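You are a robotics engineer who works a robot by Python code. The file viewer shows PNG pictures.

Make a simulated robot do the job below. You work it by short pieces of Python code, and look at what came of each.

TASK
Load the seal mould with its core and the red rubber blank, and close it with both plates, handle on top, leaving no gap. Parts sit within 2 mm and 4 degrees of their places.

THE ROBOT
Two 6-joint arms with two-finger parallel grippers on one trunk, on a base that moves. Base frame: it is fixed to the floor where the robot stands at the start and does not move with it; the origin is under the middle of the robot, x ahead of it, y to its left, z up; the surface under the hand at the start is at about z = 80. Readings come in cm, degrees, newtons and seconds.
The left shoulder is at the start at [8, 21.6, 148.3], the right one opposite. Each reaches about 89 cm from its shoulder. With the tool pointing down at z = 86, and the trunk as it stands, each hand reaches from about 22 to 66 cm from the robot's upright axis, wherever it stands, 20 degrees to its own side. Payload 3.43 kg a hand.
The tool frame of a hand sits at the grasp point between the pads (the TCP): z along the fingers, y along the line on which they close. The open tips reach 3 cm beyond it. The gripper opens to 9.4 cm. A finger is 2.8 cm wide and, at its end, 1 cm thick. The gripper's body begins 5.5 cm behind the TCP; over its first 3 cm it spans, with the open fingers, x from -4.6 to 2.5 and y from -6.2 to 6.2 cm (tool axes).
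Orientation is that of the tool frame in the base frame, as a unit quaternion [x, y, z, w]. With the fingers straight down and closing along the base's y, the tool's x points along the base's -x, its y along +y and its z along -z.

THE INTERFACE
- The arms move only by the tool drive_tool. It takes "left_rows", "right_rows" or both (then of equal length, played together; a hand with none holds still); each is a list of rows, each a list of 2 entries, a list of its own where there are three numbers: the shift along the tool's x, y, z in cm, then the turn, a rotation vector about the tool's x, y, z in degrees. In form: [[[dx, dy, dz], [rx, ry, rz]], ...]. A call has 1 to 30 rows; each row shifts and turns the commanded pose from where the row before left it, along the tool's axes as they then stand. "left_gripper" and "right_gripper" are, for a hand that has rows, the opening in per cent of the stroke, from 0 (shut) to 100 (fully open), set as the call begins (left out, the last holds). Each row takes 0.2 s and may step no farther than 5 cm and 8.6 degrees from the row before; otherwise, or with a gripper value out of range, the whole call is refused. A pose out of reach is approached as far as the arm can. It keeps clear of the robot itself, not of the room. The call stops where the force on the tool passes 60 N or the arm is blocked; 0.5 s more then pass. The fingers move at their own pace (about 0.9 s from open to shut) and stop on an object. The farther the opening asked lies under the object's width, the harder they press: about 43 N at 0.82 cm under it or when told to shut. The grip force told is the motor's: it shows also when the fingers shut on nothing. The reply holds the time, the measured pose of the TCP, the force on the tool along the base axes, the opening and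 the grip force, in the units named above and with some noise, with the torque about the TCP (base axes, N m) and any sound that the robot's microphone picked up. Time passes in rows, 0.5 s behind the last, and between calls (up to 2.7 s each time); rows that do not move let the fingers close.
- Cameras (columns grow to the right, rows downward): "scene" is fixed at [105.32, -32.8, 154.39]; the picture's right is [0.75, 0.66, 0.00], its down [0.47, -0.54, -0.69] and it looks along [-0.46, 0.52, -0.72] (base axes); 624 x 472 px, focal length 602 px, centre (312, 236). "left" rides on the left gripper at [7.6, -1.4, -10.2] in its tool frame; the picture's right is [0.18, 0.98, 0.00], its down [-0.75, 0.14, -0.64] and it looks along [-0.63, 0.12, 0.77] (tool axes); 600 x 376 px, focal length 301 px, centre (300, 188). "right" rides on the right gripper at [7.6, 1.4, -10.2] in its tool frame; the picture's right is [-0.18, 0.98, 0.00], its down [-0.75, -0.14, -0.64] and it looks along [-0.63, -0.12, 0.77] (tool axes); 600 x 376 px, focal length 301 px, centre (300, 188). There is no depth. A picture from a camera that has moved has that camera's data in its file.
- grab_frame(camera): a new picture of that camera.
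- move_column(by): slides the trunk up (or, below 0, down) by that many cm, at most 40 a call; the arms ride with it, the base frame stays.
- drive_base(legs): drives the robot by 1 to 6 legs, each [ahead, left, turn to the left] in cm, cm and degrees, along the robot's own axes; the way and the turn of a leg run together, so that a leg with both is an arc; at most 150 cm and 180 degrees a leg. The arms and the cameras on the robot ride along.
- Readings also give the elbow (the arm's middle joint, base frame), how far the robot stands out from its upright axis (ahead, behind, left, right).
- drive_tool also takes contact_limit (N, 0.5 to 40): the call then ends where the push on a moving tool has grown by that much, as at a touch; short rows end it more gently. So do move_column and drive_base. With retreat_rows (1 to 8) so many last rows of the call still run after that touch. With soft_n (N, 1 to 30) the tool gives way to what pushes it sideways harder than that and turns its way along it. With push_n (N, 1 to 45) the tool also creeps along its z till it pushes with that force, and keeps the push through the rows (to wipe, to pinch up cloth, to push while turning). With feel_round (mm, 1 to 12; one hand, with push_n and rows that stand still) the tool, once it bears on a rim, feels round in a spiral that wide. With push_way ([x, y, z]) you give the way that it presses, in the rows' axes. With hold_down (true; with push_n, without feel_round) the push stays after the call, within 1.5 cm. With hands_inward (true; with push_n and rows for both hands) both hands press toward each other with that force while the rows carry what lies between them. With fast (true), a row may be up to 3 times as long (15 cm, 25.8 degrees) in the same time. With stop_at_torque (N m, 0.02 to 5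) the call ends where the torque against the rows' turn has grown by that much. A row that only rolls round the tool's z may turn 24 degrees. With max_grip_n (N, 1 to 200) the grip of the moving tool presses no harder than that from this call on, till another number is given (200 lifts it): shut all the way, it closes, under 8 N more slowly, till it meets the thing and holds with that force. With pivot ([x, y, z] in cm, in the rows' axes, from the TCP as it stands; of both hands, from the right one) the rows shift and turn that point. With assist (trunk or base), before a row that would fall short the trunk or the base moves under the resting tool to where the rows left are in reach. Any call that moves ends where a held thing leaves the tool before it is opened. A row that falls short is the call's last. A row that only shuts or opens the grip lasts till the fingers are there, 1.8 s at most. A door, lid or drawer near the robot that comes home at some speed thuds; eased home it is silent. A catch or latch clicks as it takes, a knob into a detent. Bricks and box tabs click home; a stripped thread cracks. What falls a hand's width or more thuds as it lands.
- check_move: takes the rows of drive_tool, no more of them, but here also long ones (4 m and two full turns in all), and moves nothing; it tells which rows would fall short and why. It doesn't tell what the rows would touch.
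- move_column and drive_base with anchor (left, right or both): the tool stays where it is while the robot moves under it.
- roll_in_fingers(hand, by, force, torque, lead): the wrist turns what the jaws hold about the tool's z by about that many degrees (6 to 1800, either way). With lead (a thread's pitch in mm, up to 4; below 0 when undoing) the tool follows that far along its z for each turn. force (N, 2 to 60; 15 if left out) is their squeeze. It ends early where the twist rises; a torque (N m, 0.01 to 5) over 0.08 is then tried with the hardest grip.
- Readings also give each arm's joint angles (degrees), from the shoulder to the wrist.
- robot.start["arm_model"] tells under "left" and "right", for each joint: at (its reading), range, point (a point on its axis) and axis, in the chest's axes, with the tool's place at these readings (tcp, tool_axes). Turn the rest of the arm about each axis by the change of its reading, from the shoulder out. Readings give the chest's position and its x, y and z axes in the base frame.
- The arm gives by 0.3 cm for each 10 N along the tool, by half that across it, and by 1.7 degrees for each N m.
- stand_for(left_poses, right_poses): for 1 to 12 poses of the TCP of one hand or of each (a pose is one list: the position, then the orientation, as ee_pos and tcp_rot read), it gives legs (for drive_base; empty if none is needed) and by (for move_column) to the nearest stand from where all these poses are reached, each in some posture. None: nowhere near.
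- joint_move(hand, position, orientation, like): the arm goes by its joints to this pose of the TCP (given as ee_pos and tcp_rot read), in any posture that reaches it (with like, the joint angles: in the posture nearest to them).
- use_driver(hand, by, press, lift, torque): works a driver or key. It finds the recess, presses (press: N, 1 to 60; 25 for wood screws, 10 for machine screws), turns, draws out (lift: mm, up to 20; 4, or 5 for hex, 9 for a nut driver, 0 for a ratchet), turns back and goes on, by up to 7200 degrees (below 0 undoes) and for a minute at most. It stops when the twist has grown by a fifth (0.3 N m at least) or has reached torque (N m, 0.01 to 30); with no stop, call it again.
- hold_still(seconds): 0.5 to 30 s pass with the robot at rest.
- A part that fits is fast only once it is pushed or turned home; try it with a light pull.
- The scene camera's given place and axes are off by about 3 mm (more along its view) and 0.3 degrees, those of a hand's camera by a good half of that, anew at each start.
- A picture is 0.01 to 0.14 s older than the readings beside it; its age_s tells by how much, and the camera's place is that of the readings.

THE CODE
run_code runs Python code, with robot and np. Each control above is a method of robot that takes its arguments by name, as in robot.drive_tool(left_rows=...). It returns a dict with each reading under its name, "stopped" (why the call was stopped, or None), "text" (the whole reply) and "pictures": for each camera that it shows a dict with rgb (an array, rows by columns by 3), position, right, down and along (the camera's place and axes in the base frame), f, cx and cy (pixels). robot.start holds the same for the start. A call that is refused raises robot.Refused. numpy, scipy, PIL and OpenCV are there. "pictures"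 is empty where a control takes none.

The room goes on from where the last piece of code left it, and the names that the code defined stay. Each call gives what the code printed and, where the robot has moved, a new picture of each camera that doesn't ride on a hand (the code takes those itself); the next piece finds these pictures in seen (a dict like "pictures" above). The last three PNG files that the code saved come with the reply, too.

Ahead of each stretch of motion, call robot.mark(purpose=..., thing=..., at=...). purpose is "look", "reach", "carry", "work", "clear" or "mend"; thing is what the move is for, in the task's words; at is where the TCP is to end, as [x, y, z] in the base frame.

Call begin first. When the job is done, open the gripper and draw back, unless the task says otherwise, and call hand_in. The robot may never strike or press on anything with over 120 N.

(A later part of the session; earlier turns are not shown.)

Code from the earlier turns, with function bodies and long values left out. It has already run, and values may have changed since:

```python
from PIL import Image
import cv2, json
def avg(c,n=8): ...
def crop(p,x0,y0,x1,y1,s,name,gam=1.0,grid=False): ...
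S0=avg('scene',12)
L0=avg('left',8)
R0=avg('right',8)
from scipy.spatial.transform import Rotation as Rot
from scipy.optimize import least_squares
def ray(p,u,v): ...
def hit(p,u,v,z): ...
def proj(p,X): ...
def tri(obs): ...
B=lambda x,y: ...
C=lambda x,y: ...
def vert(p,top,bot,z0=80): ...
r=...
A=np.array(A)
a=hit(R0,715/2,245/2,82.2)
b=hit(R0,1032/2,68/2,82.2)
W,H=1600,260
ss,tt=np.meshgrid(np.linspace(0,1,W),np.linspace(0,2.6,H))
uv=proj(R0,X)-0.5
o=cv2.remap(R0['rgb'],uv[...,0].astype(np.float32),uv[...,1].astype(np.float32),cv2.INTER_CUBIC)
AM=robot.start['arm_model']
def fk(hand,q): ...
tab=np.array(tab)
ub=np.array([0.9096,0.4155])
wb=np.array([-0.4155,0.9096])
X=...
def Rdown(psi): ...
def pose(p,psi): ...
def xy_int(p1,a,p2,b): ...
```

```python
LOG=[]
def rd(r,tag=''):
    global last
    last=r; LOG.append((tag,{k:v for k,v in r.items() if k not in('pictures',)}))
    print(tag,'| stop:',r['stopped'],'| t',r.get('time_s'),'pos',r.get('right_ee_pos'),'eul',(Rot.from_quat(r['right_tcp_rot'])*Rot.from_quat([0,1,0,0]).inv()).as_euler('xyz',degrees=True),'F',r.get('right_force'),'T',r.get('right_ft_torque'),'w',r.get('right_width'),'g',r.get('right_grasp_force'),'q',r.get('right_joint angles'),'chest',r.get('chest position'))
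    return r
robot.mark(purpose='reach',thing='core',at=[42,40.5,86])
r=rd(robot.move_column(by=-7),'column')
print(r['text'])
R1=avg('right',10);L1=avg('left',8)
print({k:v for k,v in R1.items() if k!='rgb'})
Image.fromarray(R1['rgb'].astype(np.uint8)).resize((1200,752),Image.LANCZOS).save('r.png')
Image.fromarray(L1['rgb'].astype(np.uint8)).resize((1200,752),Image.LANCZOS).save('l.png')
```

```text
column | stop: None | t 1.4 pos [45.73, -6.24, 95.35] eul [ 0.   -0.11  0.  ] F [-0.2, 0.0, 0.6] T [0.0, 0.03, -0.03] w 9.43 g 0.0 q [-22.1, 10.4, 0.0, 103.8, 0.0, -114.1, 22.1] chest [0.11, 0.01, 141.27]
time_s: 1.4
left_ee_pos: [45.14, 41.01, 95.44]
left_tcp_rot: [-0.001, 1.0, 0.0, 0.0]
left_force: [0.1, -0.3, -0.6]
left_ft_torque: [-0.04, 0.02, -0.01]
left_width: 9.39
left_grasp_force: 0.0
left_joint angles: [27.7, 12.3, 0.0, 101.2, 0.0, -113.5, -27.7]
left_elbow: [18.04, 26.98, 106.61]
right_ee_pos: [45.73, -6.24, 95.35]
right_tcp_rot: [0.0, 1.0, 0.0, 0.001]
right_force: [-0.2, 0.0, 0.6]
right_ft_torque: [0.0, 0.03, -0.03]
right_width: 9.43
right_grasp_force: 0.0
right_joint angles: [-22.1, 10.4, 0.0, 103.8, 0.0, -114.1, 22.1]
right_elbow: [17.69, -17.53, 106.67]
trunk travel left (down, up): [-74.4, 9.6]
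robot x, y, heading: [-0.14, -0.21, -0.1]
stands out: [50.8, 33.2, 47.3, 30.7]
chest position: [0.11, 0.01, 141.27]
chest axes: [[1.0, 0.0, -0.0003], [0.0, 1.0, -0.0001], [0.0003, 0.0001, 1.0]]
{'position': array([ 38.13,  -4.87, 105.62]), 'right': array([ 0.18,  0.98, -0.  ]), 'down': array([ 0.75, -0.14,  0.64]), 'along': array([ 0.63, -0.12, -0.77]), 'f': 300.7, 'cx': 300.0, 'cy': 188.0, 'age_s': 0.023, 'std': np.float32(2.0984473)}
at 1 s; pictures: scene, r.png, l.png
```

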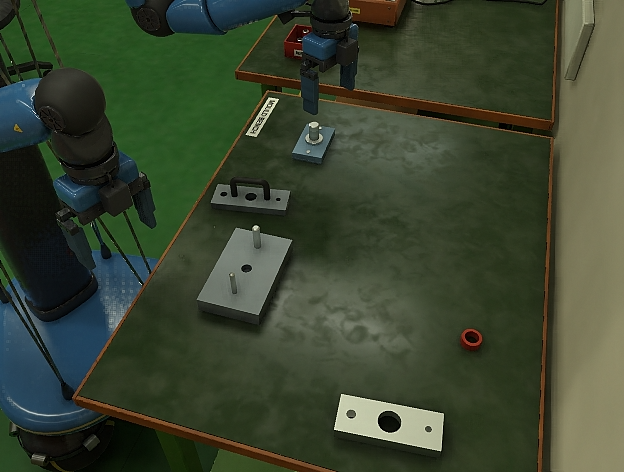

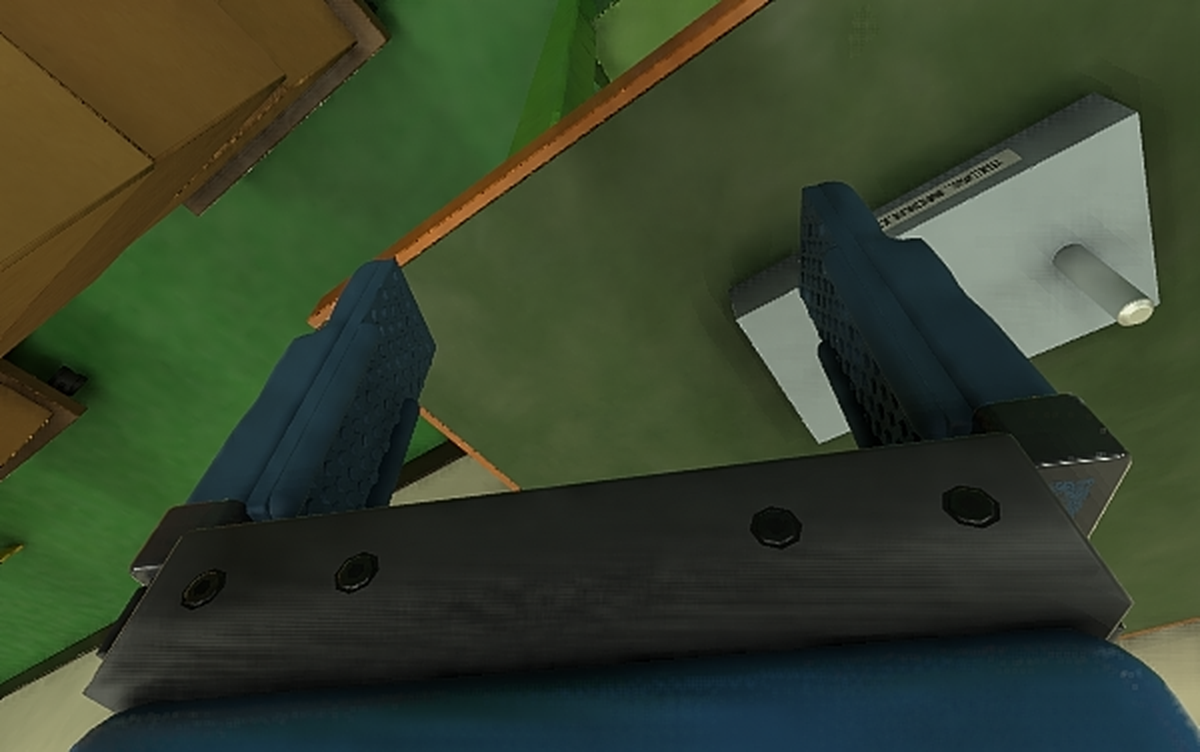

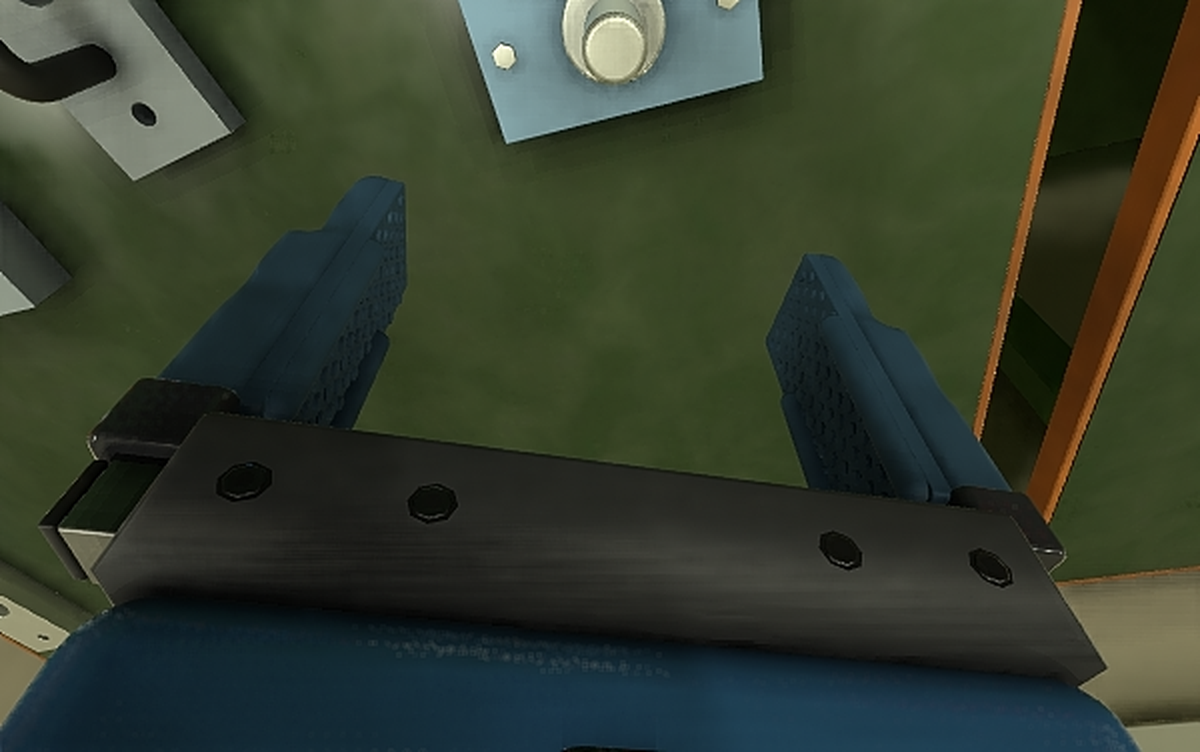

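```python
def rect_label(p,a,b,W=1600,H=260):
    ss,tt=np.meshgrid(np.linspace(0,1,W),np.linspace(0,2.6,H))
    X=b+(a-b)*ss[...,None]-np.array([0,0,1])*tt[...,None]
    uv=proj(p,X)-0.5
    o=cv2.remap(p['rgb'],uv[...,0].astype(np.float32),uv[...,1].astype(np.float32),cv2.INTER_CUBIC)
    return np.clip(o*1.7,0,255).astype(np.uint8)
a=hit(R1,737/2,319/2,82.2);b=hit(R1,1138/2,113/2,82.2);print(a,b)
o1=rect_label(R1,a,b);o0=rect_label(R0,hit(R0,715/2,245/2,82.2),hit(R0,1032/2,68/2,82.2))
o=np.vstack([o1,o0,cv2.GaussianBlur(o1,(0,0),4)])
Image.fromarray(o).resize((1000,488),Image.LANCZOS).save('a.png')
crop(R1,250,0,390,90,8,'b.png',0.7)
for z in [10,15,20,25]: print(z,[((hit(R1,u,v,z)[:2]@ub).round(1),(hit(R1,u,v,z)[:2]@wb).round(1)) for u,v in [(310,1),(298.5,9)]])
print(tri([(R0,715/2,245/2),(R1,737/2,319/2)]),tri([(R0,1032/2,68/2),(R1,1138/2,113/2)]),tri([(R0,1032/2,226/2),(R1,1135/2,312/2)]))
print('cart',hit(R1,388/2,38/2,15),hit(R1,198/2,214/2,15),'bin',hit(S0,310,60,80))
```

```text
[55.15 -1.5  82.2 ] [48.53 13.52 82.2 ]
10 [(np.float64(45.3), np.float64(-25.9)), (np.float64(45.0), np.float64(-29.5))]
15 [(np.float64(44.6), np.float64(-25.6)), (np.float64(44.4), np.float64(-29.1))]
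20 [(np.float64(44.0), np.float64(-25.3)), (np.float64(43.7), np.float64(-28.6))]
25 [(np.float64(43.3), np.float64(-25.0)), (np.float64(43.1), np.float64(-28.1))]
(array([54.07, -1.61, 83.66]), [array([-0.85,  0.29]), array([ 1.04, -0.31])]) (array([48.6 , 13.67, 82.02]), [array([-0.14,  0.2 ]), array([ 0.21, -0.24])]) (array([54.01, 12.41, 86.97]), [array([-0.84,  0.71]), array([ 1.16, -0.8 ])])
cart [ 49.61 -35.88  15.  ] [ 67.61 -76.01  15.  ] bin [19.45 64.74 80.  ]
at 1 s; pictures: a.png, b.png
```

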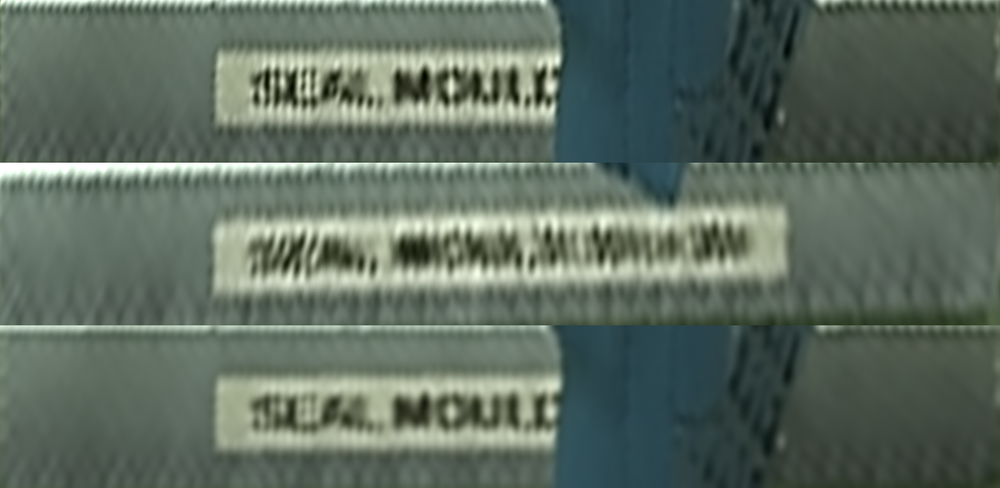

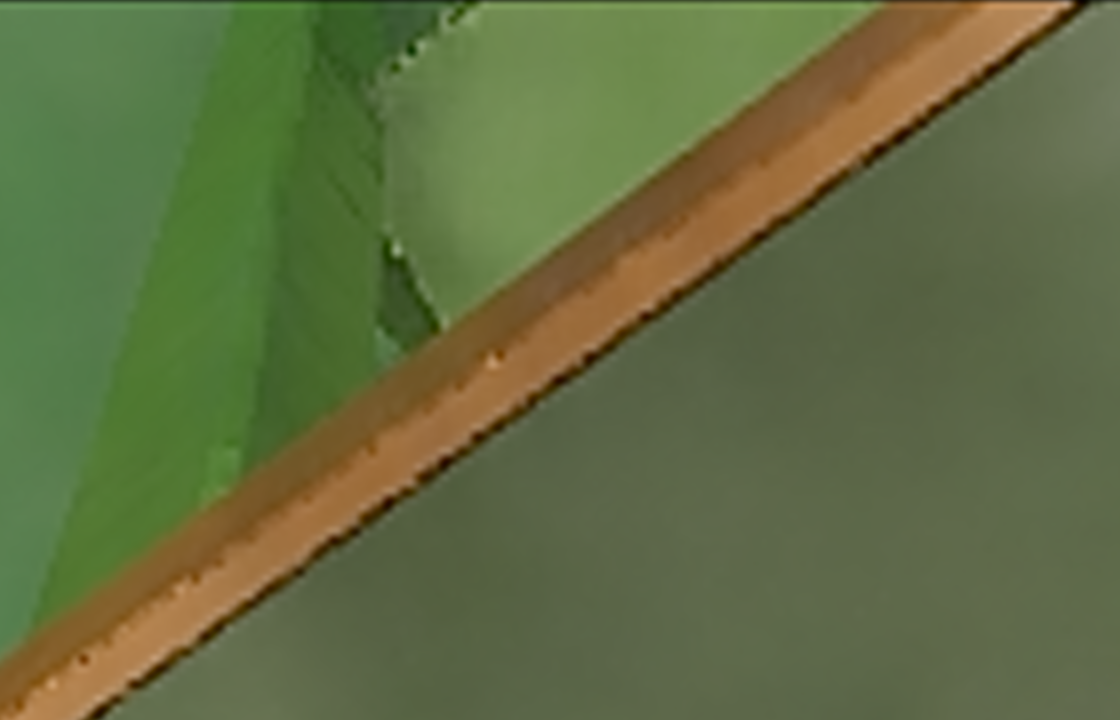

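```python
crop(S0,220,0,420,110,6,'a.png',0.7)
for z in [76,78,80,82,84,86,88,90]:
    s=[hit(S0,u,v,z)[:2] for u,v in [(237,70.5),(553,120),(287,0)]]
    l=[hit(L1,u,v,z)[:2] for u,v in [(600,33),(527,255)]]
    l0=[hit(L0,u,v,z)[:2] for u,v in [(559,1),(498,230)]]
    print(z,'scene',[(round(x@ub,1),round(x@wb,1)) for x in s],'L1',[round(x@wb,1) for x in l],'L0',[round(x@wb,1) for x in l0])
```

```text
76 scene [(np.float64(26.8), np.float64(47.6)), (np.float64(101.6), np.float64(48.3)), (np.float64(26.5), np.float64(87.8))] L1 [np.float64(44.9), np.float64(45.9)] L0 [np.float64(45.3), np.float64(45.1)]
78 scene [(np.float64(28.2), np.float64(44.5)), (np.float64(101.1), np.float64(45.2)), (np.float64(27.9), np.float64(83.7))] L1 [np.float64(43.3), np.float64(44.2)] L0 [np.float64(43.9), np.float64(43.8)]
80 scene [(np.float64(29.6), np.float64(41.4)), (np.float64(100.6), np.float64(42.1)), (np.float64(29.3), np.float64(79.6))] L1 [np.float64(41.6), np.float64(42.5)] L0 [np.float64(42.6), np.float64(42.4)]
82 scene [(np.float64(31.1), np.float64(38.3)), (np.float64(100.1), np.float64(38.9)), (np.float64(30.8), np.float64(75.4))] L1 [np.float64(40.0), np.float64(40.8)] L0 [np.float64(41.2), np.float64(41.1)]
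84 scene [(np.float64(32.5), np.float64(35.2)), (np.float64(99.6), np.float64(35.8)), (np.float64(32.2), np.float64(71.3))] L1 [np.float64(38.3), np.float64(39.0)] L0 [np.float64(39.8), np.float64(39.7)]
86 scene [(np.float64(33.9), np.float64(32.1)), (np.float64(99.1), np.float64(32.7)), (np.float64(33.6), np.float64(67.2))] L1 [np.float64(36.7), np.float64(37.3)] L0 [np.float64(38.5), np.float64(38.4)]
88 scene [(np.float64(35.3), np.float64(29.0)), (np.float64(98.6), np.float64(29.6)), (np.float64(35.0), np.float64(63.1))] L1 [np.float64(35.0), np.float64(35.6)] L0 [np.float64(37.1), np.float64(37.0)]
90 scene [(np.float64(36.7), np.float64(26.0)), (np.float64(98.1), np.float64(26.5)), (np.float64(36.4), np.float64(59.0))] L1 [np.float64(33.3), np.float64(33.9)] L0 [np.float64(35.8), np.float64(35.7)]
at 1 s; pictures: a.png
```

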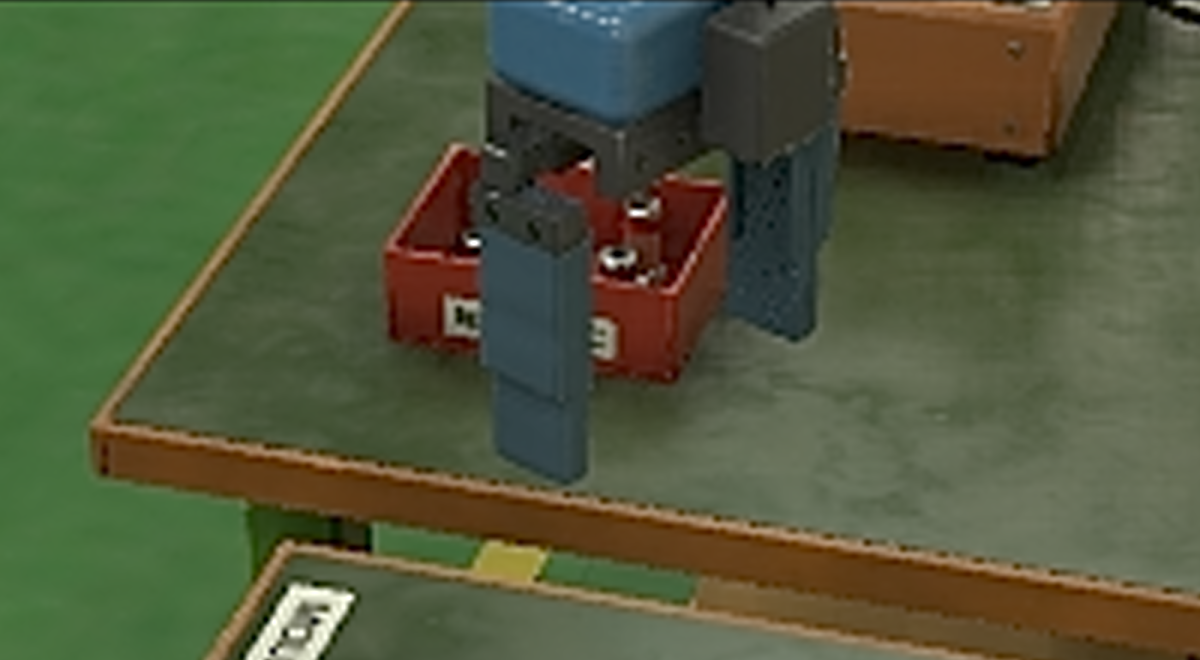

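```python
robot.mark(purpose='reach',thing='core',at=[37.2,32.9,95.3])
r=rd(robot.drive_base(legs=[[7.5,-11.6,64.5]]),'drive')
print(r['text'])
V={}
def view(name,n=8):
    p=avg('right',n); p['rd']=dict(last); p['rd'].pop('pictures',None); V[name]=p
    Image.fromarray(np.clip(p['rgb'],0,255).astype(np.uint8)).resize((1200,752),Image.LANCZOS).save('r.png')
    return p
R0['rd']={k:v for k,v in robot.start.items() if k!='pictures'};V['R0']=R0
R1['rd']=LOG[0][1];V['R1']=R1
p=view('stand');print(p['position'])
```

```text
drive | stop: None | t 4.6 pos [37.15, 33.32, 95.24] eul [ 0.06  0.1  64.58] F [-0.4, -0.6, -0.4] T [0.06, -0.03, -0.01] w 9.43 g 0.0 q [-22.2, 10.3, 0.0, 103.7, 0.0, -114.1, 22.1] chest [11.93, -5.37, 141.14]
time_s: 4.6
left_ee_pos: [-5.8, 52.99, 95.29]
left_tcp_rot: [-0.535, 0.845, -0.001, 0.0]
left_force: [-0.3, 0.0, 0.1]
left_ft_torque: [0.01, 0.01, -0.02]
left_width: 9.39
left_grasp_force: 0.1
left_joint angles: [27.7, 12.3, 0.0, 101.2, 0.1, -113.4, -27.7]
left_elbow: [-4.7, 22.19, 106.79]
right_ee_pos: [37.15, 33.32, 95.24]
right_tcp_rot: [-0.534, 0.845, 0.0, -0.001]
right_force: [-0.4, -0.6, -0.4]
right_ft_torque: [0.06, -0.03, -0.01]
right_width: 9.43
right_grasp_force: 0.0
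right_joint angles: [-22.2, 10.3, 0.0, 103.7, 0.0, -114.1, 22.1]
right_elbow: [35.22, 2.77, 106.43]
trunk travel left (down, up): [-74.4, 9.6]
robot x, y, heading: [11.43, -5.9, 64.5]
stands out: [50.8, 39.8, 47.3, 36.4]
chest position: [11.93, -5.37, 141.14]
chest axes: [[0.4289, 0.9034, -0.0007], [-0.9034, 0.4289, -0.0001], [0.0002, 0.0007, 1.0]]
[ 32.55  26.91 105.57]
at 5 s; pictures: scene, r.png
```

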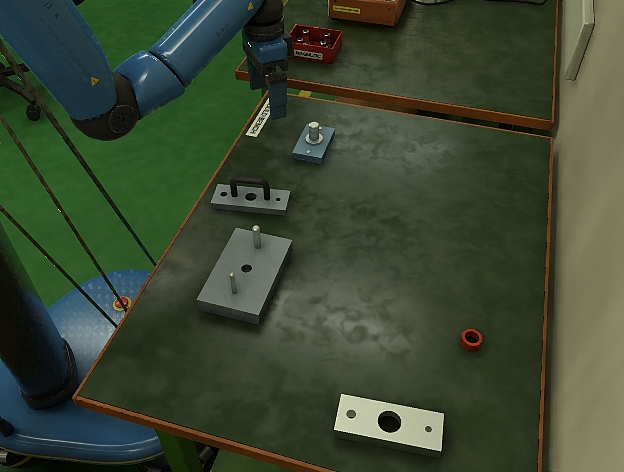

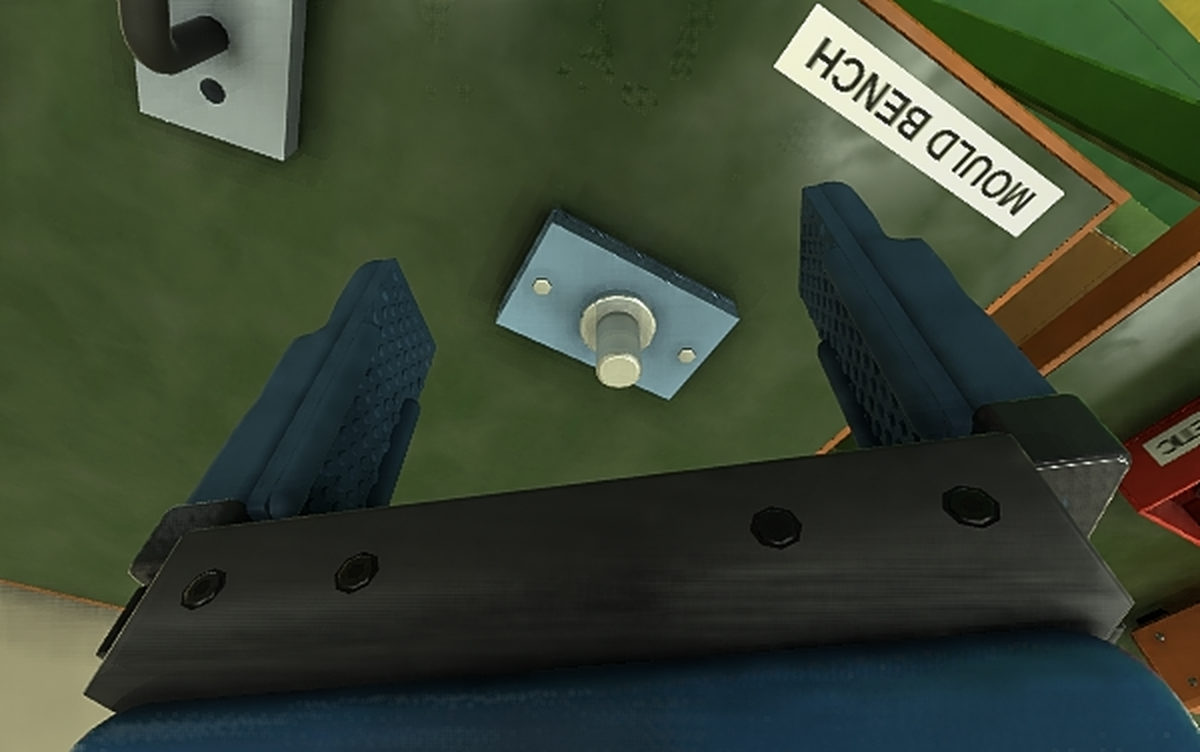

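```python
from scipy.ndimage import map_coordinates, gaussian_filter
S0['cam']='S';L0['cam']='L';L1['cam']='L'
for k in V: V[k]['cam']='R'
V['S0']=S0;V['L0']=L0;V['L1']=L1
PAR={}  # name:[value, prior mean, sigma]
def par(n,v,s): PAR[n]=[float(v),float(v),float(s)]
for c,sp,sa in [('S',.35,.3),('L',.18,.18),('R',.18,.18)]:
    for i in range(3): par(f'{c}.t{i}',0,sp);par(f'{c}.r{i}',0,sa)
def addview(n):
    if V[n]['cam']!='S':
        for i in range(3): par(f'v{n}.t{i}',0,.06);par(f'v{n}.r{i}',0,.06)
for n in V: addview(n)
def cam(n,g):
    p=V[n];c=p['cam'];Rm=np.c_[p['right'],p['down'],p['along']]
    t=np.array([g[f'{c}.t{i}'] for i in range(3)]);r=np.array([g[f'{c}.r{i}'] for i in range(3)])
    pos=p['position']+Rm@t;Rm=Rm@Rot.from_rotvec(np.radians(r)).as_matrix()
    if c!='S':
        pos=pos+np.array([g[f'v{n}.t{i}'] for i in range(3)]);Rm=Rot.from_rotvec(np.radians([g[f'v{n}.r{i}'] for i in range(3)])).as_matrix()@Rm
    return dict(position=pos,right=Rm[:,0],down=Rm[:,1],along=Rm[:,2],f=p['f'],cx=p['cx'],cy=p['cy'],rgb=p['rgb'])
def G(): return {k:v[0] for k,v in PAR.items()}
par('z0',79.8,1)
for o,(x,y,a,L,W,h) in dict(m=(56.4,7.6,114,16,10,2.5),s=(41.8,40.6,114.5,10,6,1.5),t=(44.2,20.5,213,13.6,5.2,1.5),c=(88.7,1.4,209.2,13.6,5.2,1.6)).items():
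    par(o+'.x',x,3);par(o+'.y',y,3);par(o+'.a',a,5);par(o+'.L',L,2);par(o+'.W',W,2);par(o+'.h',h,1)
for n,v in dict(pin=5,rhole=.85,rpB=.6,rpS=.4,hpin=4.4,rfl=1.5,hfl=.3,rcore=.9,hcore=3.8,rctop=.8,trB=.65,trS=.45,trC=.95,crB=.65,crS=.45,crC=1.6,bro=1.5,bri=.95,bh=1.2).items(): par(n,v,.5)
par('b.x',89.8,3);par('b.y',20.1,3)
def loc(g,o,a,b,z):
    an=np.radians(g[o+'.a']) if o+'.a' in g else 0;c,s=np.cos(an),np.sin(an)
    a,b,z=np.broadcast_arrays(a,b,z)
    return np.stack([g[o+'.x']+c*a-s*b,g[o+'.y']+s*a+c*b,z],-1)
def corner(g,o,i,top=True):
    sa,sb=[(1,1),(-1,1),(-1,-1),(1,-1)][i%4]
    return loc(g,o,sa*g[o+'.L']/2,sb*g[o+'.W']/2,g['z0']+g.get(o+'.dz',0)+(g[o+'.h'] if top else 0))
PTS=[]  # (view, function, (u,v), sigma)
def P_(view,fn,uv,s=.7): PTS.append((view,fn,np.array(uv,float),s))
K=lambda o,i,top=True:(lambda g:corner(g,o,i,top))
H2=lambda x,y:(x/2,y/2)
for i,uv in zip([0,1,2,3],[(357,823),(82,1328),(520,1437),(753,911)]): P_('S0',K('m',i),B(*uv))
P_('S0',K('m',2,0),B(521,1507));P_('S0',K('m',1,0),B(92,1400),1.5)
for i,uv in zip([0,1,2,3],[(1032,68),(715,245),(789,364),(1067,232)]): P_('R0',K('m',i),H2(*uv))
for i,uv in zip([0,1,2],[(1138,113),(737,319),(820,443)]): P_('R1',K('m',i),H2(*uv))
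P_('R1',K('m',0,0),H2(1095,93));P_('R0',K('m',0,0),H2(1003,53))
P_('L0',K('m',3),H2(127,237));P_('L0',K('m',3,0),H2(155,216));P_('L1',K('m',3),H2(35,306));P_('L1',K('m',3,0),H2(73,278))
for i,uv in zip([1,2,3],[(749,299),(958,338),(1052,128)]): P_('S0',K('s',i),B(*uv))
P_('S0',K('s',2,0),B(955,382))
P_('L0',K('s',2),H2(526,94));P_('L0',K('s',3),H2(732,41));P_('L1',K('s',2),H2(507,143));P_('L1',K('s',3),H2(763,78))
for i,uv in zip([0,1,2,3],[(740,320),(552,221),(497,322),(669,400)]): P_('stand',K('s',i),H2(*uv))
for i,uv in zip([0,1,2,3],[(180,652),(707,702),(741,567),(230,517)]): P_('S0',K('t',i),B(*uv))
P_('S0',K('t',1,0),B(705,745))
P_('L0',K('t',1),H2(217,127));P_('L0',K('t',2),H2(298,85));P_('L1',K('t',1),H2(134,181));P_('L1',K('t',2),H2(230,135));P_('L1',K('t',2,0),H2(245,122))
P_('stand',K('t',1),H2(140,112));P_('stand',K('t',2),H2(284,161))
for i,uv in zip([0,1,2,3],[(97,838),(851,990),(869,722),(148,586)]): P_('S0',K('c',i),C(*uv))
P_('S0',K('c',1,0),C(843,1037))
ctop=lambda g:loc(g,'s',0,0,g['z0']+g['s.h']+g['hcore'])
P_('S0',ctop,B(904,102));P_('L0',ctop,H2(612,12));P_('L1',ctop,H2(614,50));P_('stand',ctop,H2(619,371))
ptop=lambda sg:(lambda g:loc(g,'m',sg*g['pin'],0,g['z0']+g['m.h']+g['hpin']))
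P_('S0',ptop(1),B(497,822));P_('R0',ptop(1),H2(1032,227));P_('R1',ptop(1),H2(1136,313));P_('S0',ptop(-1),B(328,1148))
EDG=[] # (view, curvefn, params s, measured uv, normal, sigma)
def solve(free=None,ptw=1.0,verbose=True):
    names=[k for k in PAR if (free is None or free(k))]
    x0=np.array([PAR[k][0] for k in names]);mu=np.array([PAR[k][1] for k in names]);sg=np.array([PAR[k][2] for k in names])
    g=G()
    def res(x,parts=False):
        g.update(zip(names,x));cs={};out=[]
        def cc(n):
            if n not in cs: cs[n]=cam(n,g)
            return cs[n]
        for n,fn,uv,s in PTS: out.append((proj(cc(n),fn(g))-uv)/s*ptw)
        for n,nm,fn,ss,uv,nr,s in EDG:
            e=((proj(cc(n),fn(g,ss,cc(n)))-uv)*nr).sum(1)
            e=np.sign(e)*np.sqrt(.25*np.log1p(e*e/.25))
            out.append(e/s)
        if parts: return out
        return np.concatenate(out+[(x-mu)/sg])
    s=least_squares(res,x0,x_scale=sg,max_nfev=25)
    for k,v in zip(names,s.x): PAR[k][0]=v
    global SD,RES
    SD=dict(zip(names,np.sqrt(np.diag(np.linalg.inv(s.jac.T@s.jac)))));RES=res(s.x,True)
    if verbose: print('cost',2*s.cost,len(s.fun))
def show(f=lambda k:not k.startswith('v')): print('  '.join(f'{k}={PAR[k][0]:.2f}({SD.get(k,0):.2f})' for k in PAR if f(k)))
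solve();show()
print([(PTS[i][0],i,(RES[i]*PTS[i][3]).round(1).tolist()) for i in range(len(PTS)) if abs(RES[i]*PTS[i][3]).max()>.9])
```

```text
cost 33.81119511147913 206
S.t0=-0.09(0.27)  S.r0=0.16(0.15)  S.t1=-0.29(0.28)  S.r1=0.04(0.15)  S.t2=0.25(0.30)  S.r2=0.22(0.19)  L.t0=0.01(0.14)  L.r0=-0.12(0.16)  L.t1=0.25(0.13)  L.r1=0.01(0.15)  L.t2=0.01(0.13)  L.r2=-0.08(0.13)  R.t0=-0.00(0.11)  R.r0=-0.09(0.15)  R.t1=-0.00(0.12)  R.r1=-0.07(0.15)  R.t2=0.21(0.13)  R.r2=-0.10(0.12)  z0=80.08(0.17)  m.x=56.18(0.13)  m.y=7.73(0.10)  m.a=113.97(0.20)  m.L=15.94(0.07)  m.W=9.95(0.06)  m.h=2.54(0.06)  s.x=41.66(0.11)  s.y=40.82(0.15)  s.a=114.34(0.25)  s.L=9.99(0.08)  s.W=5.98(0.06)  s.h=1.56(0.11)  t.x=43.86(0.13)  t.y=20.90(0.11)  t.a=212.84(0.39)  t.L=13.57(0.11)  t.W=5.15(0.05)  t.h=1.38(0.07)  c.x=88.28(0.20)  c.y=1.76(0.20)  c.a=208.90(0.42)  c.L=13.67(0.10)  c.W=5.26(0.11)  c.h=1.84(0.24)  pin=4.98(0.04)  rhole=0.85(0.50)  rpB=0.60(0.50)  rpS=0.40(0.50)  hpin=4.26(0.06)  rfl=1.50(0.50)  hfl=0.30(0.50)  rcore=0.90(0.50)  hcore=3.79(0.09)  rctop=0.80(0.50)  trB=0.65(0.50)  trS=0.45(0.50)  trC=0.95(0.50)  crB=0.65(0.50)  crS=0.45(0.50)  crC=1.60(0.50)  bro=1.50(0.50)  bri=0.95(0.50)  bh=1.20(0.50)  b.x=89.80(3.00)  b.y=20.10(3.00)
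[('R0', 6, [-0.2, -1.1]), ('R0', 7, [0.2, 1.0])]
at 5 s; pictures: none, as the robot has not moved
```

```python
def meas(r=None):
    r=r or last
    return np.array(r['right_ee_pos'],float),Rot.from_quat(r['right_tcp_rot'])
def yaw_of(R): return (R*Rot.from_quat([0,1,0,0]).inv()).as_euler('xyz',degrees=True)[2]
def fkpose(r=None):
    r=r or last
    p,R=fk('right',r['right_joint angles']);A=np.array(r['chest axes']).T
    return np.array(r['chest position'])+A@p,Rot.from_matrix(A@R)
CMD={}
def resync(pos=None):
    p,R=meas();CMD['p']=p if pos is None else np.array(pos,float);CMD['R']=R
def bez(P,t):
    P=[np.array(x,float) for x in P]
    while len(P)>1: P=[a*(1-t)+b*t for a,b in zip(P[:-1],P[1:])]
    return P[0]
def plan(ctrl,R1=None,step=3.0,n=None,tr=(0,1),hold=0):
    p0,R0_=CMD['p'],CMD['R'];R1=R0_ if R1 is None else R1
    ts=np.linspace(0,1,300);pts=np.array([bez([p0]+list(ctrl),t) for t in ts])
    s=np.r_[0,np.cumsum(np.linalg.norm(np.diff(pts,axis=0),axis=1))]+ts*1e-9
    rv=(R0_.inv()*R1).as_rotvec();ang=np.degrees(np.linalg.norm(rv))
    n=n or int(max(2,np.ceil(s[-1]/step),np.ceil(ang/5.6/(tr[1]-tr[0]))))
    ease=lambda x:0.25*x+0.75*(3*x*x-2*x**3)
    poses=[]
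    for i in range(1,n+1):
        e=ease(i/n);p=np.array([np.interp(e*s[-1],s,pts[:,k]) for k in range(3)])
        f=ease(np.clip((i/n-tr[0])/(tr[1]-tr[0]),0,1))
        poses.append((p,R0_*Rot.from_rotvec(rv*f)))
    return poses+[poses[-1]]*hold
def rows_of(poses):
    p,R=CMD['p'],CMD['R'];rows=[]
    for q,Q in poses:
        rows.append([R.inv().apply(q-p).round(4).tolist(),np.degrees((R.inv()*Q).as_rotvec()).round(4).tolist()]);p,R=q,Q
    return rows
def play(poses,tag,grip=None,**kw):
    if grip is not None: kw['right_gripper']=float(grip)
    r=robot.drive_tool(right_rows=rows_of(poses),**kw);rd(r,tag)
    CMD['p'],CMD['R']=poses[-1]
    print('   cmd',CMD['p'],round(yaw_of(CMD['R']),2),'fk',fkpose()[0])
    extra=[l for l in r['text'].split('\n') if not any(l.startswith(k) for k in('time_s','left_','right_ee','right_tcp','right_force:','right_ft','right_w','right_grasp','right_j','right_el','trunk tr','robot x','stands','chest'))]
    if extra: print('   ',extra)
    return r
def check(poses): print(robot.check_move(right_rows=rows_of(poses))['text'])
print(fkpose()[0],meas()[0],fkpose(LOG[0][1])[0],LOG[0][1]['right_ee_pos'])
CMD['p']=np.array([37.18,33.26,95.28]);CMD['R']=Rdown(64.56)
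ps=plan([[40.5,38.8,94.5],[41.66,40.82,92.5],[41.66,40.82,89.5]],Rdown(45),step=2.0)
check(ps)
robot.mark(purpose='reach',thing='core',at=[41.66,40.82,85.6])
r=play(ps,'over core',grip=45)
p=view('core1');p['cam']='R';addview('core1')
```

```text
[37.1  33.09 95.17] [37.15 33.32 95.24] [45.78 -6.26 95.44] [45.73, -6.24, 95.35]
every row is in reach
over core | stop: None | t 6.3 pos [41.55, 40.67, 89.3] eul [-0.12  0.3  45.03] F [-0.2, -1.1, -0.3] T [-0.02, 0.0, -0.03] w 4.21 g 0.0 q [-17.4, 21.4, 0.0, 77.4, 0.0, -99.0, 37.0] chest [11.88, -5.5, 141.25]
   cmd [41.66 40.82 89.5 ] 45.0 fk [41.57 40.5  89.57]
    ["right joints allow a turn about the tool's z of: [130.0, -210.0]"]
at 6 s; pictures: scene, r.png
```

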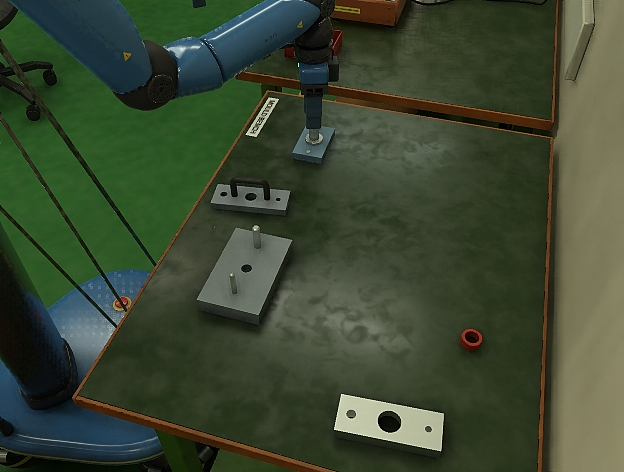

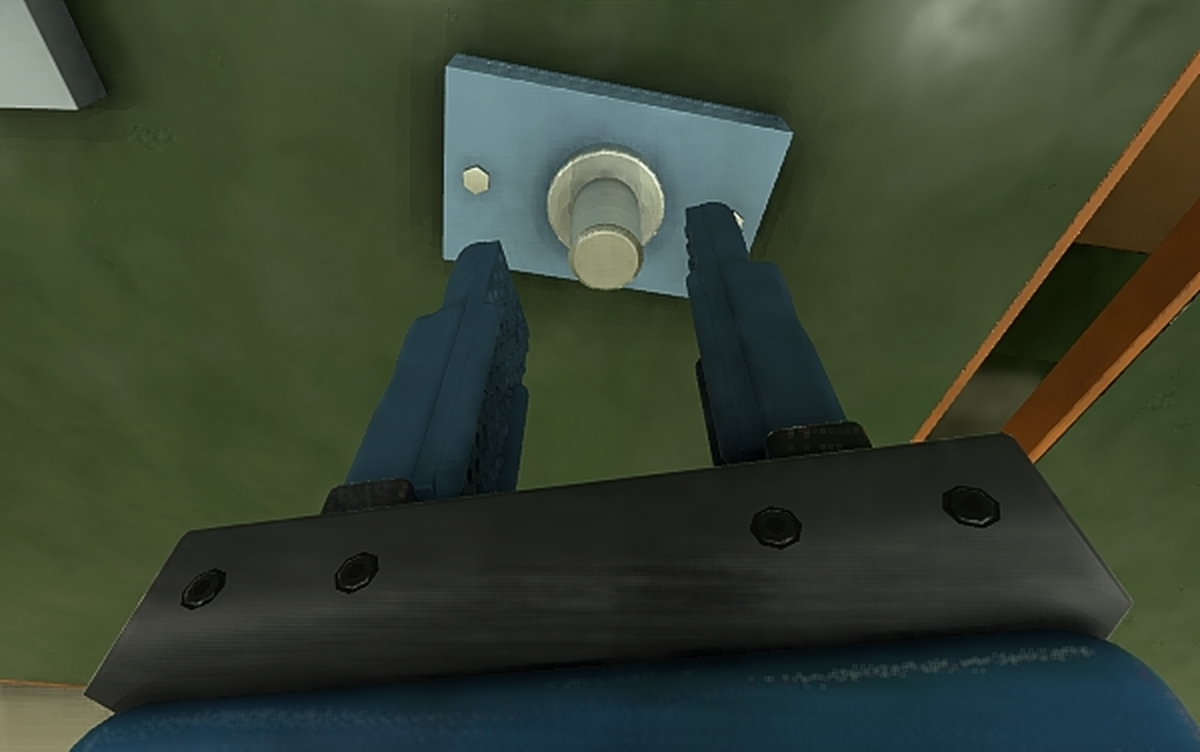

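```python
MT=np.array([7.6,1.42,-10.24])
_p=V['R1'];MR=Rot.from_quat([0,1,0,0]).inv().as_matrix()@np.c_[R0['right'],R0['down'],R0['along']]
_rs=[Rot.from_matrix(Rot.from_quat(V[k]['rd']['right_tcp_rot']).inv().as_matrix()@np.c_[V[k]['right'],V[k]['down'],V[k]['along']]) for k in ['R0','R1','stand','core1']]
MR=Rot.from_quat([x.as_quat() for x in _rs]).mean();print(MR.as_matrix().T.round(4).tolist(),[np.degrees((MR.inv()*x).as_rotvec()) for x in _rs])
def fuse(n):
    p=V[n]
    if 'fused' in p: return
    tp,tR=meas(p['rd']);Rc=Rot.from_matrix(np.c_[p['right'],p['down'],p['along']])
    Rm=Rot.from_quat([Rc.as_quat(),(tR*MR).as_quat()]).mean();M=Rm.as_matrix()
    print(n,'cam-vs-tcp',tR.inv().apply(p['position']-tp))
    p['position']=(p['position']+tp+tR.apply(MT))/2;p['right'],p['down'],p['along']=M.T;p['fused']=1
for k in ['R0','R1','stand','core1']: fuse(k)
def tcp_of(n,g):
    p=V[n];Rm=np.c_[p['right'],p['down'],p['along']]
    Rc=Rot.from_rotvec(np.radians([g[f'v{n}.r{i}'] for i in range(3)]))*Rot.from_matrix(Rm);Rt=Rc*MR.inv()
    return p['position']+np.array([g[f'v{n}.t{i}'] for i in range(3)])-Rt.apply(MT),Rt
def toolcam(g,rgb=None):
    Rm=MR.as_matrix();pos=MT+Rm@np.array([g[f'R.t{i}'] for i in range(3)]);Rm=Rm@Rot.from_rotvec(np.radians([g[f'R.r{i}'] for i in range(3)])).as_matrix()
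    return dict(position=pos,right=Rm[:,0],down=Rm[:,1],along=Rm[:,2],f=300.7,cx=300.,cy=188.,rgb=rgb)
def ztop(o): return lambda g:g['z0']+g.get(o+'.dz',0)+g[o+'.h']
def Line(o,i,top=True): return lambda g,s,c:corner(g,o,i,top)*(1-s[:,None])+corner(g,o,i+1,top)*s[:,None]
def Circ(o,k,r,zf):
    def f(g,s,c):
        C0=loc(g,o,k*g['pin'],0,zf(g));return C0+g[r]*np.stack([np.cos(s),np.sin(s),0*s],-1)
    return f
def Sil(o,k,r,za,zb,side):
    def f(g,s,c):
        C0=loc(g,o,k*g['pin'],0,0.);d=c['position'][:2]-C0[:2];D=np.linalg.norm(d);an=np.arctan2(d[1],d[0])+side*np.arccos(g[r]/D)
        z=za(g)+(zb(g)-za(g))*s
        return np.stack([C0[0]+g[r]*np.cos(an)+0*s,C0[1]+g[r]*np.sin(an)+0*s,z],-1)
    return f
def arc(n,o,k,a0,a1,N=40):
    # angles measured from the direction toward the camera
    g=G();c=cam(n,g);C0=loc(g,o,k*g['pin'],0,0.);d=c['position'][:2]-C0[:2]
    return np.arctan2(d[1],d[0])+np.radians(np.linspace(a0,a1,N))
SPEC={}
def grip_mask(n):
    p=V[n];a=p['rgb'];H,W=a.shape[:2];m=np.zeros((H,W),np.uint8)
    if p['cam']=='R':
        cv2.fillPoly(m,[np.array([(40,345),(92,265),(503,216),(567,300),(600,376),(30,376)])],1)
        b=gaussian_filter(a,(0.7,0.7,0));f=((b[...,2]>b[...,0]*1.45+4)&(b[...,2]>b[...,1]*1.0)&(b[...,0]<62)).astype(np.uint8)
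        m|=cv2.morphologyEx(f,cv2.MORPH_OPEN,np.ones((3,3),np.uint8))
    for poly in p.get('hide',[]): cv2.fillPoly(m,[np.array(poly).astype(np.int32)],1)
    return cv2.dilate(m,np.ones((7,7),np.uint8))>0
def E(n,name,fn,ss,pol=0,sig=.35): SPEC[(n,name)]=(fn,np.asarray(ss,float),pol,sig)
def find_edges(win=2.0,only=None,thr=5):
    global EDG
    g=G();EDG=[e for e in EDG if (only is not None and e[0] not in only and (e[0],e[1]) in SPEC)];ms={}
    for (n,name),(fn,ss,pol,sig) in SPEC.items():
        if only is not None and n not in only: continue
        c=cam(n,g)
        if n not in ms: ms[n]=(grip_mask(n),gaussian_filter(V[n]['rgb'],(.6,.6,0)))
        m,im=ms[n];H,W=m.shape
        uv=proj(c,fn(g,ss,c));t=proj(c,fn(g,ss+1e-3,c))-uv;t/=np.linalg.norm(t,axis=1)[:,None]+1e-12;nr=np.c_[-t[:,1],t[:,0]]
        ok=(uv[:,0]>3)&(uv[:,0]<W-3)&(uv[:,1]>3)&(uv[:,1]<H-3)
        ok[ok]&=~m[uv[ok,1].astype(int),uv[ok,0].astype(int)]
        if ok.sum()<3: continue
        ss_,uv,nr,t=ss[ok],uv[ok],nr[ok],t[ok]
        d=np.arange(-win-.5,win+.51,.1);pr=0
        for k in(-.7,0,.7):
            Q=uv[:,None]+k*t[:,None]+d[None,:,None]*nr[:,None]-.5
            pr=pr+np.stack([map_coordinates(im[...,ch],[Q[...,1],Q[...,0]],order=3,mode='nearest') for ch in range(3)],-1)/3
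        gr=np.linalg.norm(pr[:,10:]-pr[:,:-10],axis=-1)/1.732;dd=d[5:-5]
        j=gr.argmax(1);good=(j>0)&(j<gr.shape[1]-1)&(gr.max(1)>thr)
        if good.sum()<3: continue
        off=[]
        for row,jj in zip(gr,j):
            w=np.clip(row-0.7*row[jj],0,None)*(abs(dd-dd[jj])<1.0);off.append((w*dd).sum()/max(w.sum(),1e-9))
        off=np.array(off)
        EDG.append((n,name,fn,ss_[good],(uv+off[:,None]*nr)[good],nr[good],sig*max(1,np.sqrt(good.sum()/8))))
def overlay(n,box,s,name='a.png',gam=.8,extra=()):
    g=G();c=cam(n,g);o=np.ascontiguousarray(crop(V[n],*box,s,None,gam));T=lambda q:tuple(int(round(x)) for x in (np.array(q)-box[:2])*s-.5)
    for (n2,nm),(fn,ss,_,_) in SPEC.items():
        if n2==n:
            for q in proj(c,fn(g,ss,c)): cv2.circle(o,T(q),1,(255,0,255),-1)
    for e in EDG:
        if e[0]==n:
            for q in e[4]: cv2.circle(o,T(q),1,(0,255,255),-1)
    for X in extra:
        for q in proj(c,np.atleast_2d(X)): cv2.circle(o,T(q),1,(255,255,0),-1)
    Image.fromarray(o).save(name)
def eres(only=None):
    for e,rr in zip(EDG,RES[len(PTS):]):
        if only is None or e[0] in only: print(e[0],e[1],len(rr),'mean %.2f sd %.2f'%((rr*e[6]).mean(),(rr*e[6]).std()),end=' | ')
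    print()
for i,uv in zip([0,1,2],[(793,132),(446,65),(443,259)]): P_('core1',K('s',i),H2(*uv))
P_('core1',ctop,H2(606,260));P_('core1',K('t',2),H2(79,110))
solve()
U=np.linspace(.05,.95,24)
zfl=lambda g:g['z0']+g['s.h']+g['hfl'];zct=lambda g:g['z0']+g['s.h']+g['hcore']
for n,idx in [('core1',[0,1,2,3]),('stand',[0,1,2,3]),('L0',[1,2,3]),('L1',[1,2,3]),('S0',[0,1,2])]:
    for i in idx: E(n,f's{i}',Line('s',i),U if (i!=2 or n not in('core1','stand')) else U[(U<.35)|(U>.8)])
for n in ['core1','stand','L1']:
    E(n,'ctop',Circ('s',0,'rctop',zct),arc(n,'s',0,-180,180))
for n in ['core1','stand']:
    E(n,'fl',Circ('s',0,'rfl',zfl),np.r_[arc(n,'s',0,85,130,10),arc(n,'s',0,-130,-85,10)])
    E(n,'flb',Circ('s',0,'rfl',ztop('s')),arc(n,'s',0,-70,70,20))
    for sd in(1,-1): E(n,f'cs{sd}',Sil('s',0,'rcore',zfl,zct,sd),np.linspace(.1,.85,14))
for w in(2.0,1.2):
    find_edges(w);solve()
show(lambda k:k[0] in'Rs' or k in('z0','rfl','hfl','rcore','hcore','rctop'));eres()
overlay('core1',(210,20,410,160),7)
g=G();tp,tR=tcp_of('core1',g);print('tcp',tp,'core in tool',tR.inv().apply(ctop(g)-tp))
tc=toolcam(g)
for w,(a,b) in [(9.43,((395,259),(803,187))),(4.21,((498,240),(686,209)))]:
    d1,d2=ray(tc,*H2(*a)),ray(tc,*H2(*b));A=np.c_[-d1,d2];s=np.linalg.lstsq(A,np.array([0,w,0]),rcond=None)[0];print(w,tc['position']+s[0]*d1,tc['position']+s[1]*d2)
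```

```text
[[-0.184, 0.9829, 0.0016], [-0.7542, -0.1401, -0.6415], [-0.6303, -0.1193, 0.7671]] [array([0.15, 0.01, 0.07]), array([ 0.07,  0.07, -0.01]), array([-0.13,  0.02, -0.13]), array([-0.09, -0.09,  0.07])]
R0 cam-vs-tcp [  7.46   1.54 -10.24]
R1 cam-vs-tcp [  7.58   1.37 -10.29]
stand cam-vs-tcp [  7.78   1.41 -10.32]
core1 cam-vs-tcp [  7.68   1.42 -10.59]
cost 32.11374217499182 222
cost 183.0048382922499 762
cost 129.9433917568906 759
R.t0=-0.01(0.09)  R.r0=-0.16(0.12)  R.t1=-0.06(0.11)  R.r1=-0.03(0.10)  R.t2=0.15(0.12)  R.r2=-0.11(0.09)  z0=80.05(0.15)  s.x=41.64(0.10)  s.y=40.84(0.11)  s.a=114.31(0.12)  s.L=10.00(0.04)  s.W=6.00(0.02)  s.h=1.59(0.07)  rfl=1.56(0.01)  hfl=0.38(0.05)  rcore=1.00(0.01)  hcore=3.81(0.03)  rctop=0.86(0.01)
core1 s0 24 mean 0.05 sd 0.12 | core1 s1 24 mean -0.11 sd 0.09 | core1 s2 4 mean 0.09 sd 0.03 | core1 s3 15 mean 0.04 sd 0.07 | stand s0 24 mean -0.02 sd 0.08 | stand s1 24 mean -0.02 sd 0.12 | stand s2 12 mean -0.00 sd 0.05 | stand s3 24 mean 0.05 sd 0.01 | L0 s1 15 mean -0.05 sd 0.08 | L0 s2 24 mean -0.02 sd 0.04 | L0 s3 5 mean -0.05 sd 0.10 | L1 s1 20 mean 0.06 sd 0.06 | L1 s2 24 mean -0.10 sd 0.06 | L1 s3 9 mean 0.02 sd 0.13 | S0 s0 24 mean -0.00 sd 0.08 | S0 s1 24 mean 0.00 sd 0.10 | S0 s2 24 mean 0.03 sd 0.08 | core1 ctop 37 mean -0.02 sd 0.30 | stand ctop 34 mean -0.29 sd 0.20 | L1 ctop 40 mean 0.12 sd 0.25 | core1 fl 6 mean 0.32 sd 0.28 | core1 flb 17 mean -0.14 sd 0.33 | core1 cs1 13 mean 0.33 sd 0.31 | core1 cs-1 14 mean 0.03 sd 0.26 | stand fl 14 mean -0.20 sd 0.34 | stand flb 18 mean 0.18 sd 0.43 | stand cs1 14 mean -0.13 sd 0.08 | stand cs-1 10 mean 0.05 sd 0.16 | 
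tcp [41.53 40.64 89.51] core in tool [-0.24  0.07  4.05]
9.43 [ 1.53 -4.69  2.56] [1.57 4.74 2.58]
4.21 [ 1.74 -2.04  2.19] [1.71 2.17 2.17]
at 6 s; pictures: a.png
```

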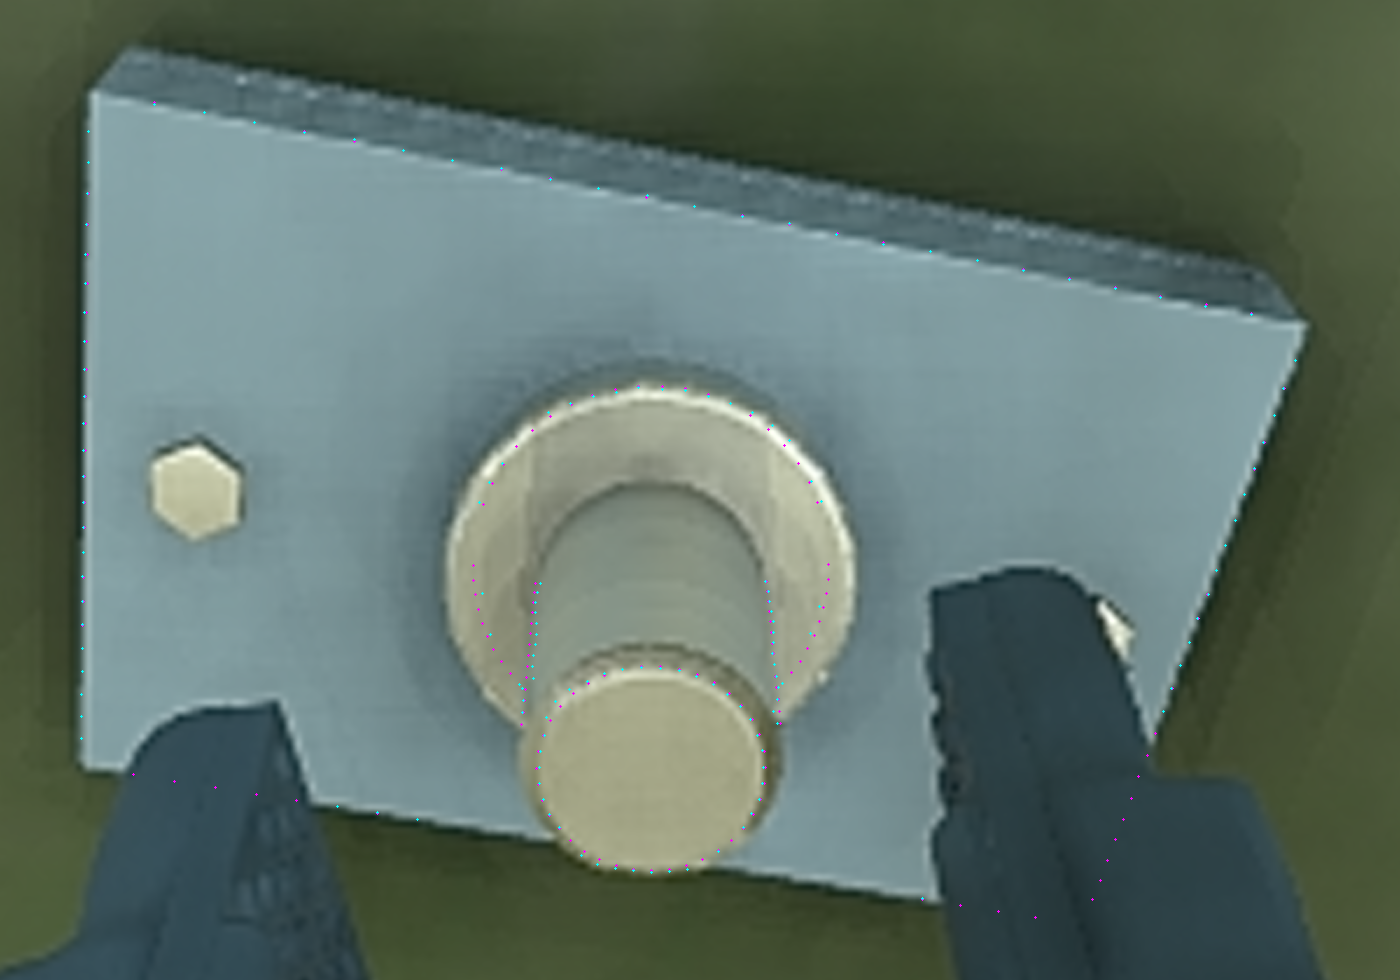

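```python
PAR['rfl'][0]=1.8;PAR['hfl'][0]=.3
for w in(2.0,1.2):
    find_edges(w);solve()
show(lambda k:k[0] in'Rs' or k in('z0','rfl','hfl','rcore','hcore','rctop'))
g=G();tp,tR=tcp_of('core1',g);d=tR.inv().apply(ctop(g)-tp);print(d)
tgt=CMD['p']+CMD['R'].apply([d[0],d[1]-.04,0]);tgt[2]=85.6
robot.mark(purpose='reach',thing='core',at=tgt.tolist())
r=play(plan([[tgt[0],tgt[1],88.5],tgt],step=1.0),'down')
r=play([(CMD['p'],CMD['R'])],'grip',grip=0)
p=view('core2');p['cam']='R';addview('core2');fuse('core2')
```

```text
cost 129.92966631528878 770
cost 102.25822995110305 769
R.t0=-0.00(0.09)  R.r0=-0.13(0.12)  R.t1=-0.05(0.11)  R.r1=-0.03(0.10)  R.t2=0.15(0.12)  R.r2=-0.11(0.09)  z0=80.05(0.15)  s.x=41.64(0.10)  s.y=40.83(0.11)  s.a=114.31(0.12)  s.L=10.00(0.04)  s.W=6.00(0.02)  s.h=1.59(0.07)  rfl=1.78(0.01)  hfl=0.57(0.04)  rcore=1.00(0.01)  hcore=3.82(0.03)  rctop=0.86(0.01)
[-0.23  0.07  4.03]
down | stop: None | t 7.5 pos [41.78, 40.97, 85.72] eul [-0.12  0.3  45.03] F [-0.8, -1.0, 0.3] T [0.02, -0.02, -0.04] w 4.21 g 0.0 q [-17.2, 22.1, 0.0, 69.2, 0.0, -91.6, 36.8] chest [11.87, -5.49, 141.25]
   cmd [41.8  41.01 85.6 ] 45.0 fk [41.76 40.73 85.6 ]
    ["right joints allow a turn about the tool's z of: [130.0, -200.0]"]
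grip | stop: None | t 8.4 pos [41.79, 40.99, 85.72] eul [-0.12  0.3  45.03] F [0.4, 0.0, -0.7] T [0.01, 0.01, -0.03] w 1.91 g 42.3 q [-17.2, 22.2, 0.0, 69.2, 0.0, -91.6, 36.8] chest [11.88, -5.49, 141.25]
   cmd [41.8  41.01 85.6 ] 45.0 fk [41.78 40.82 85.69]
    ['right_mean force: [0.1, -0.15, 0.1]', "right joints allow a turn about the tool's z of: [130.0, -200.0]"]
core2 cam-vs-tcp [  7.72   1.4  -10.17]
at 8 s; pictures: scene, r.png
```

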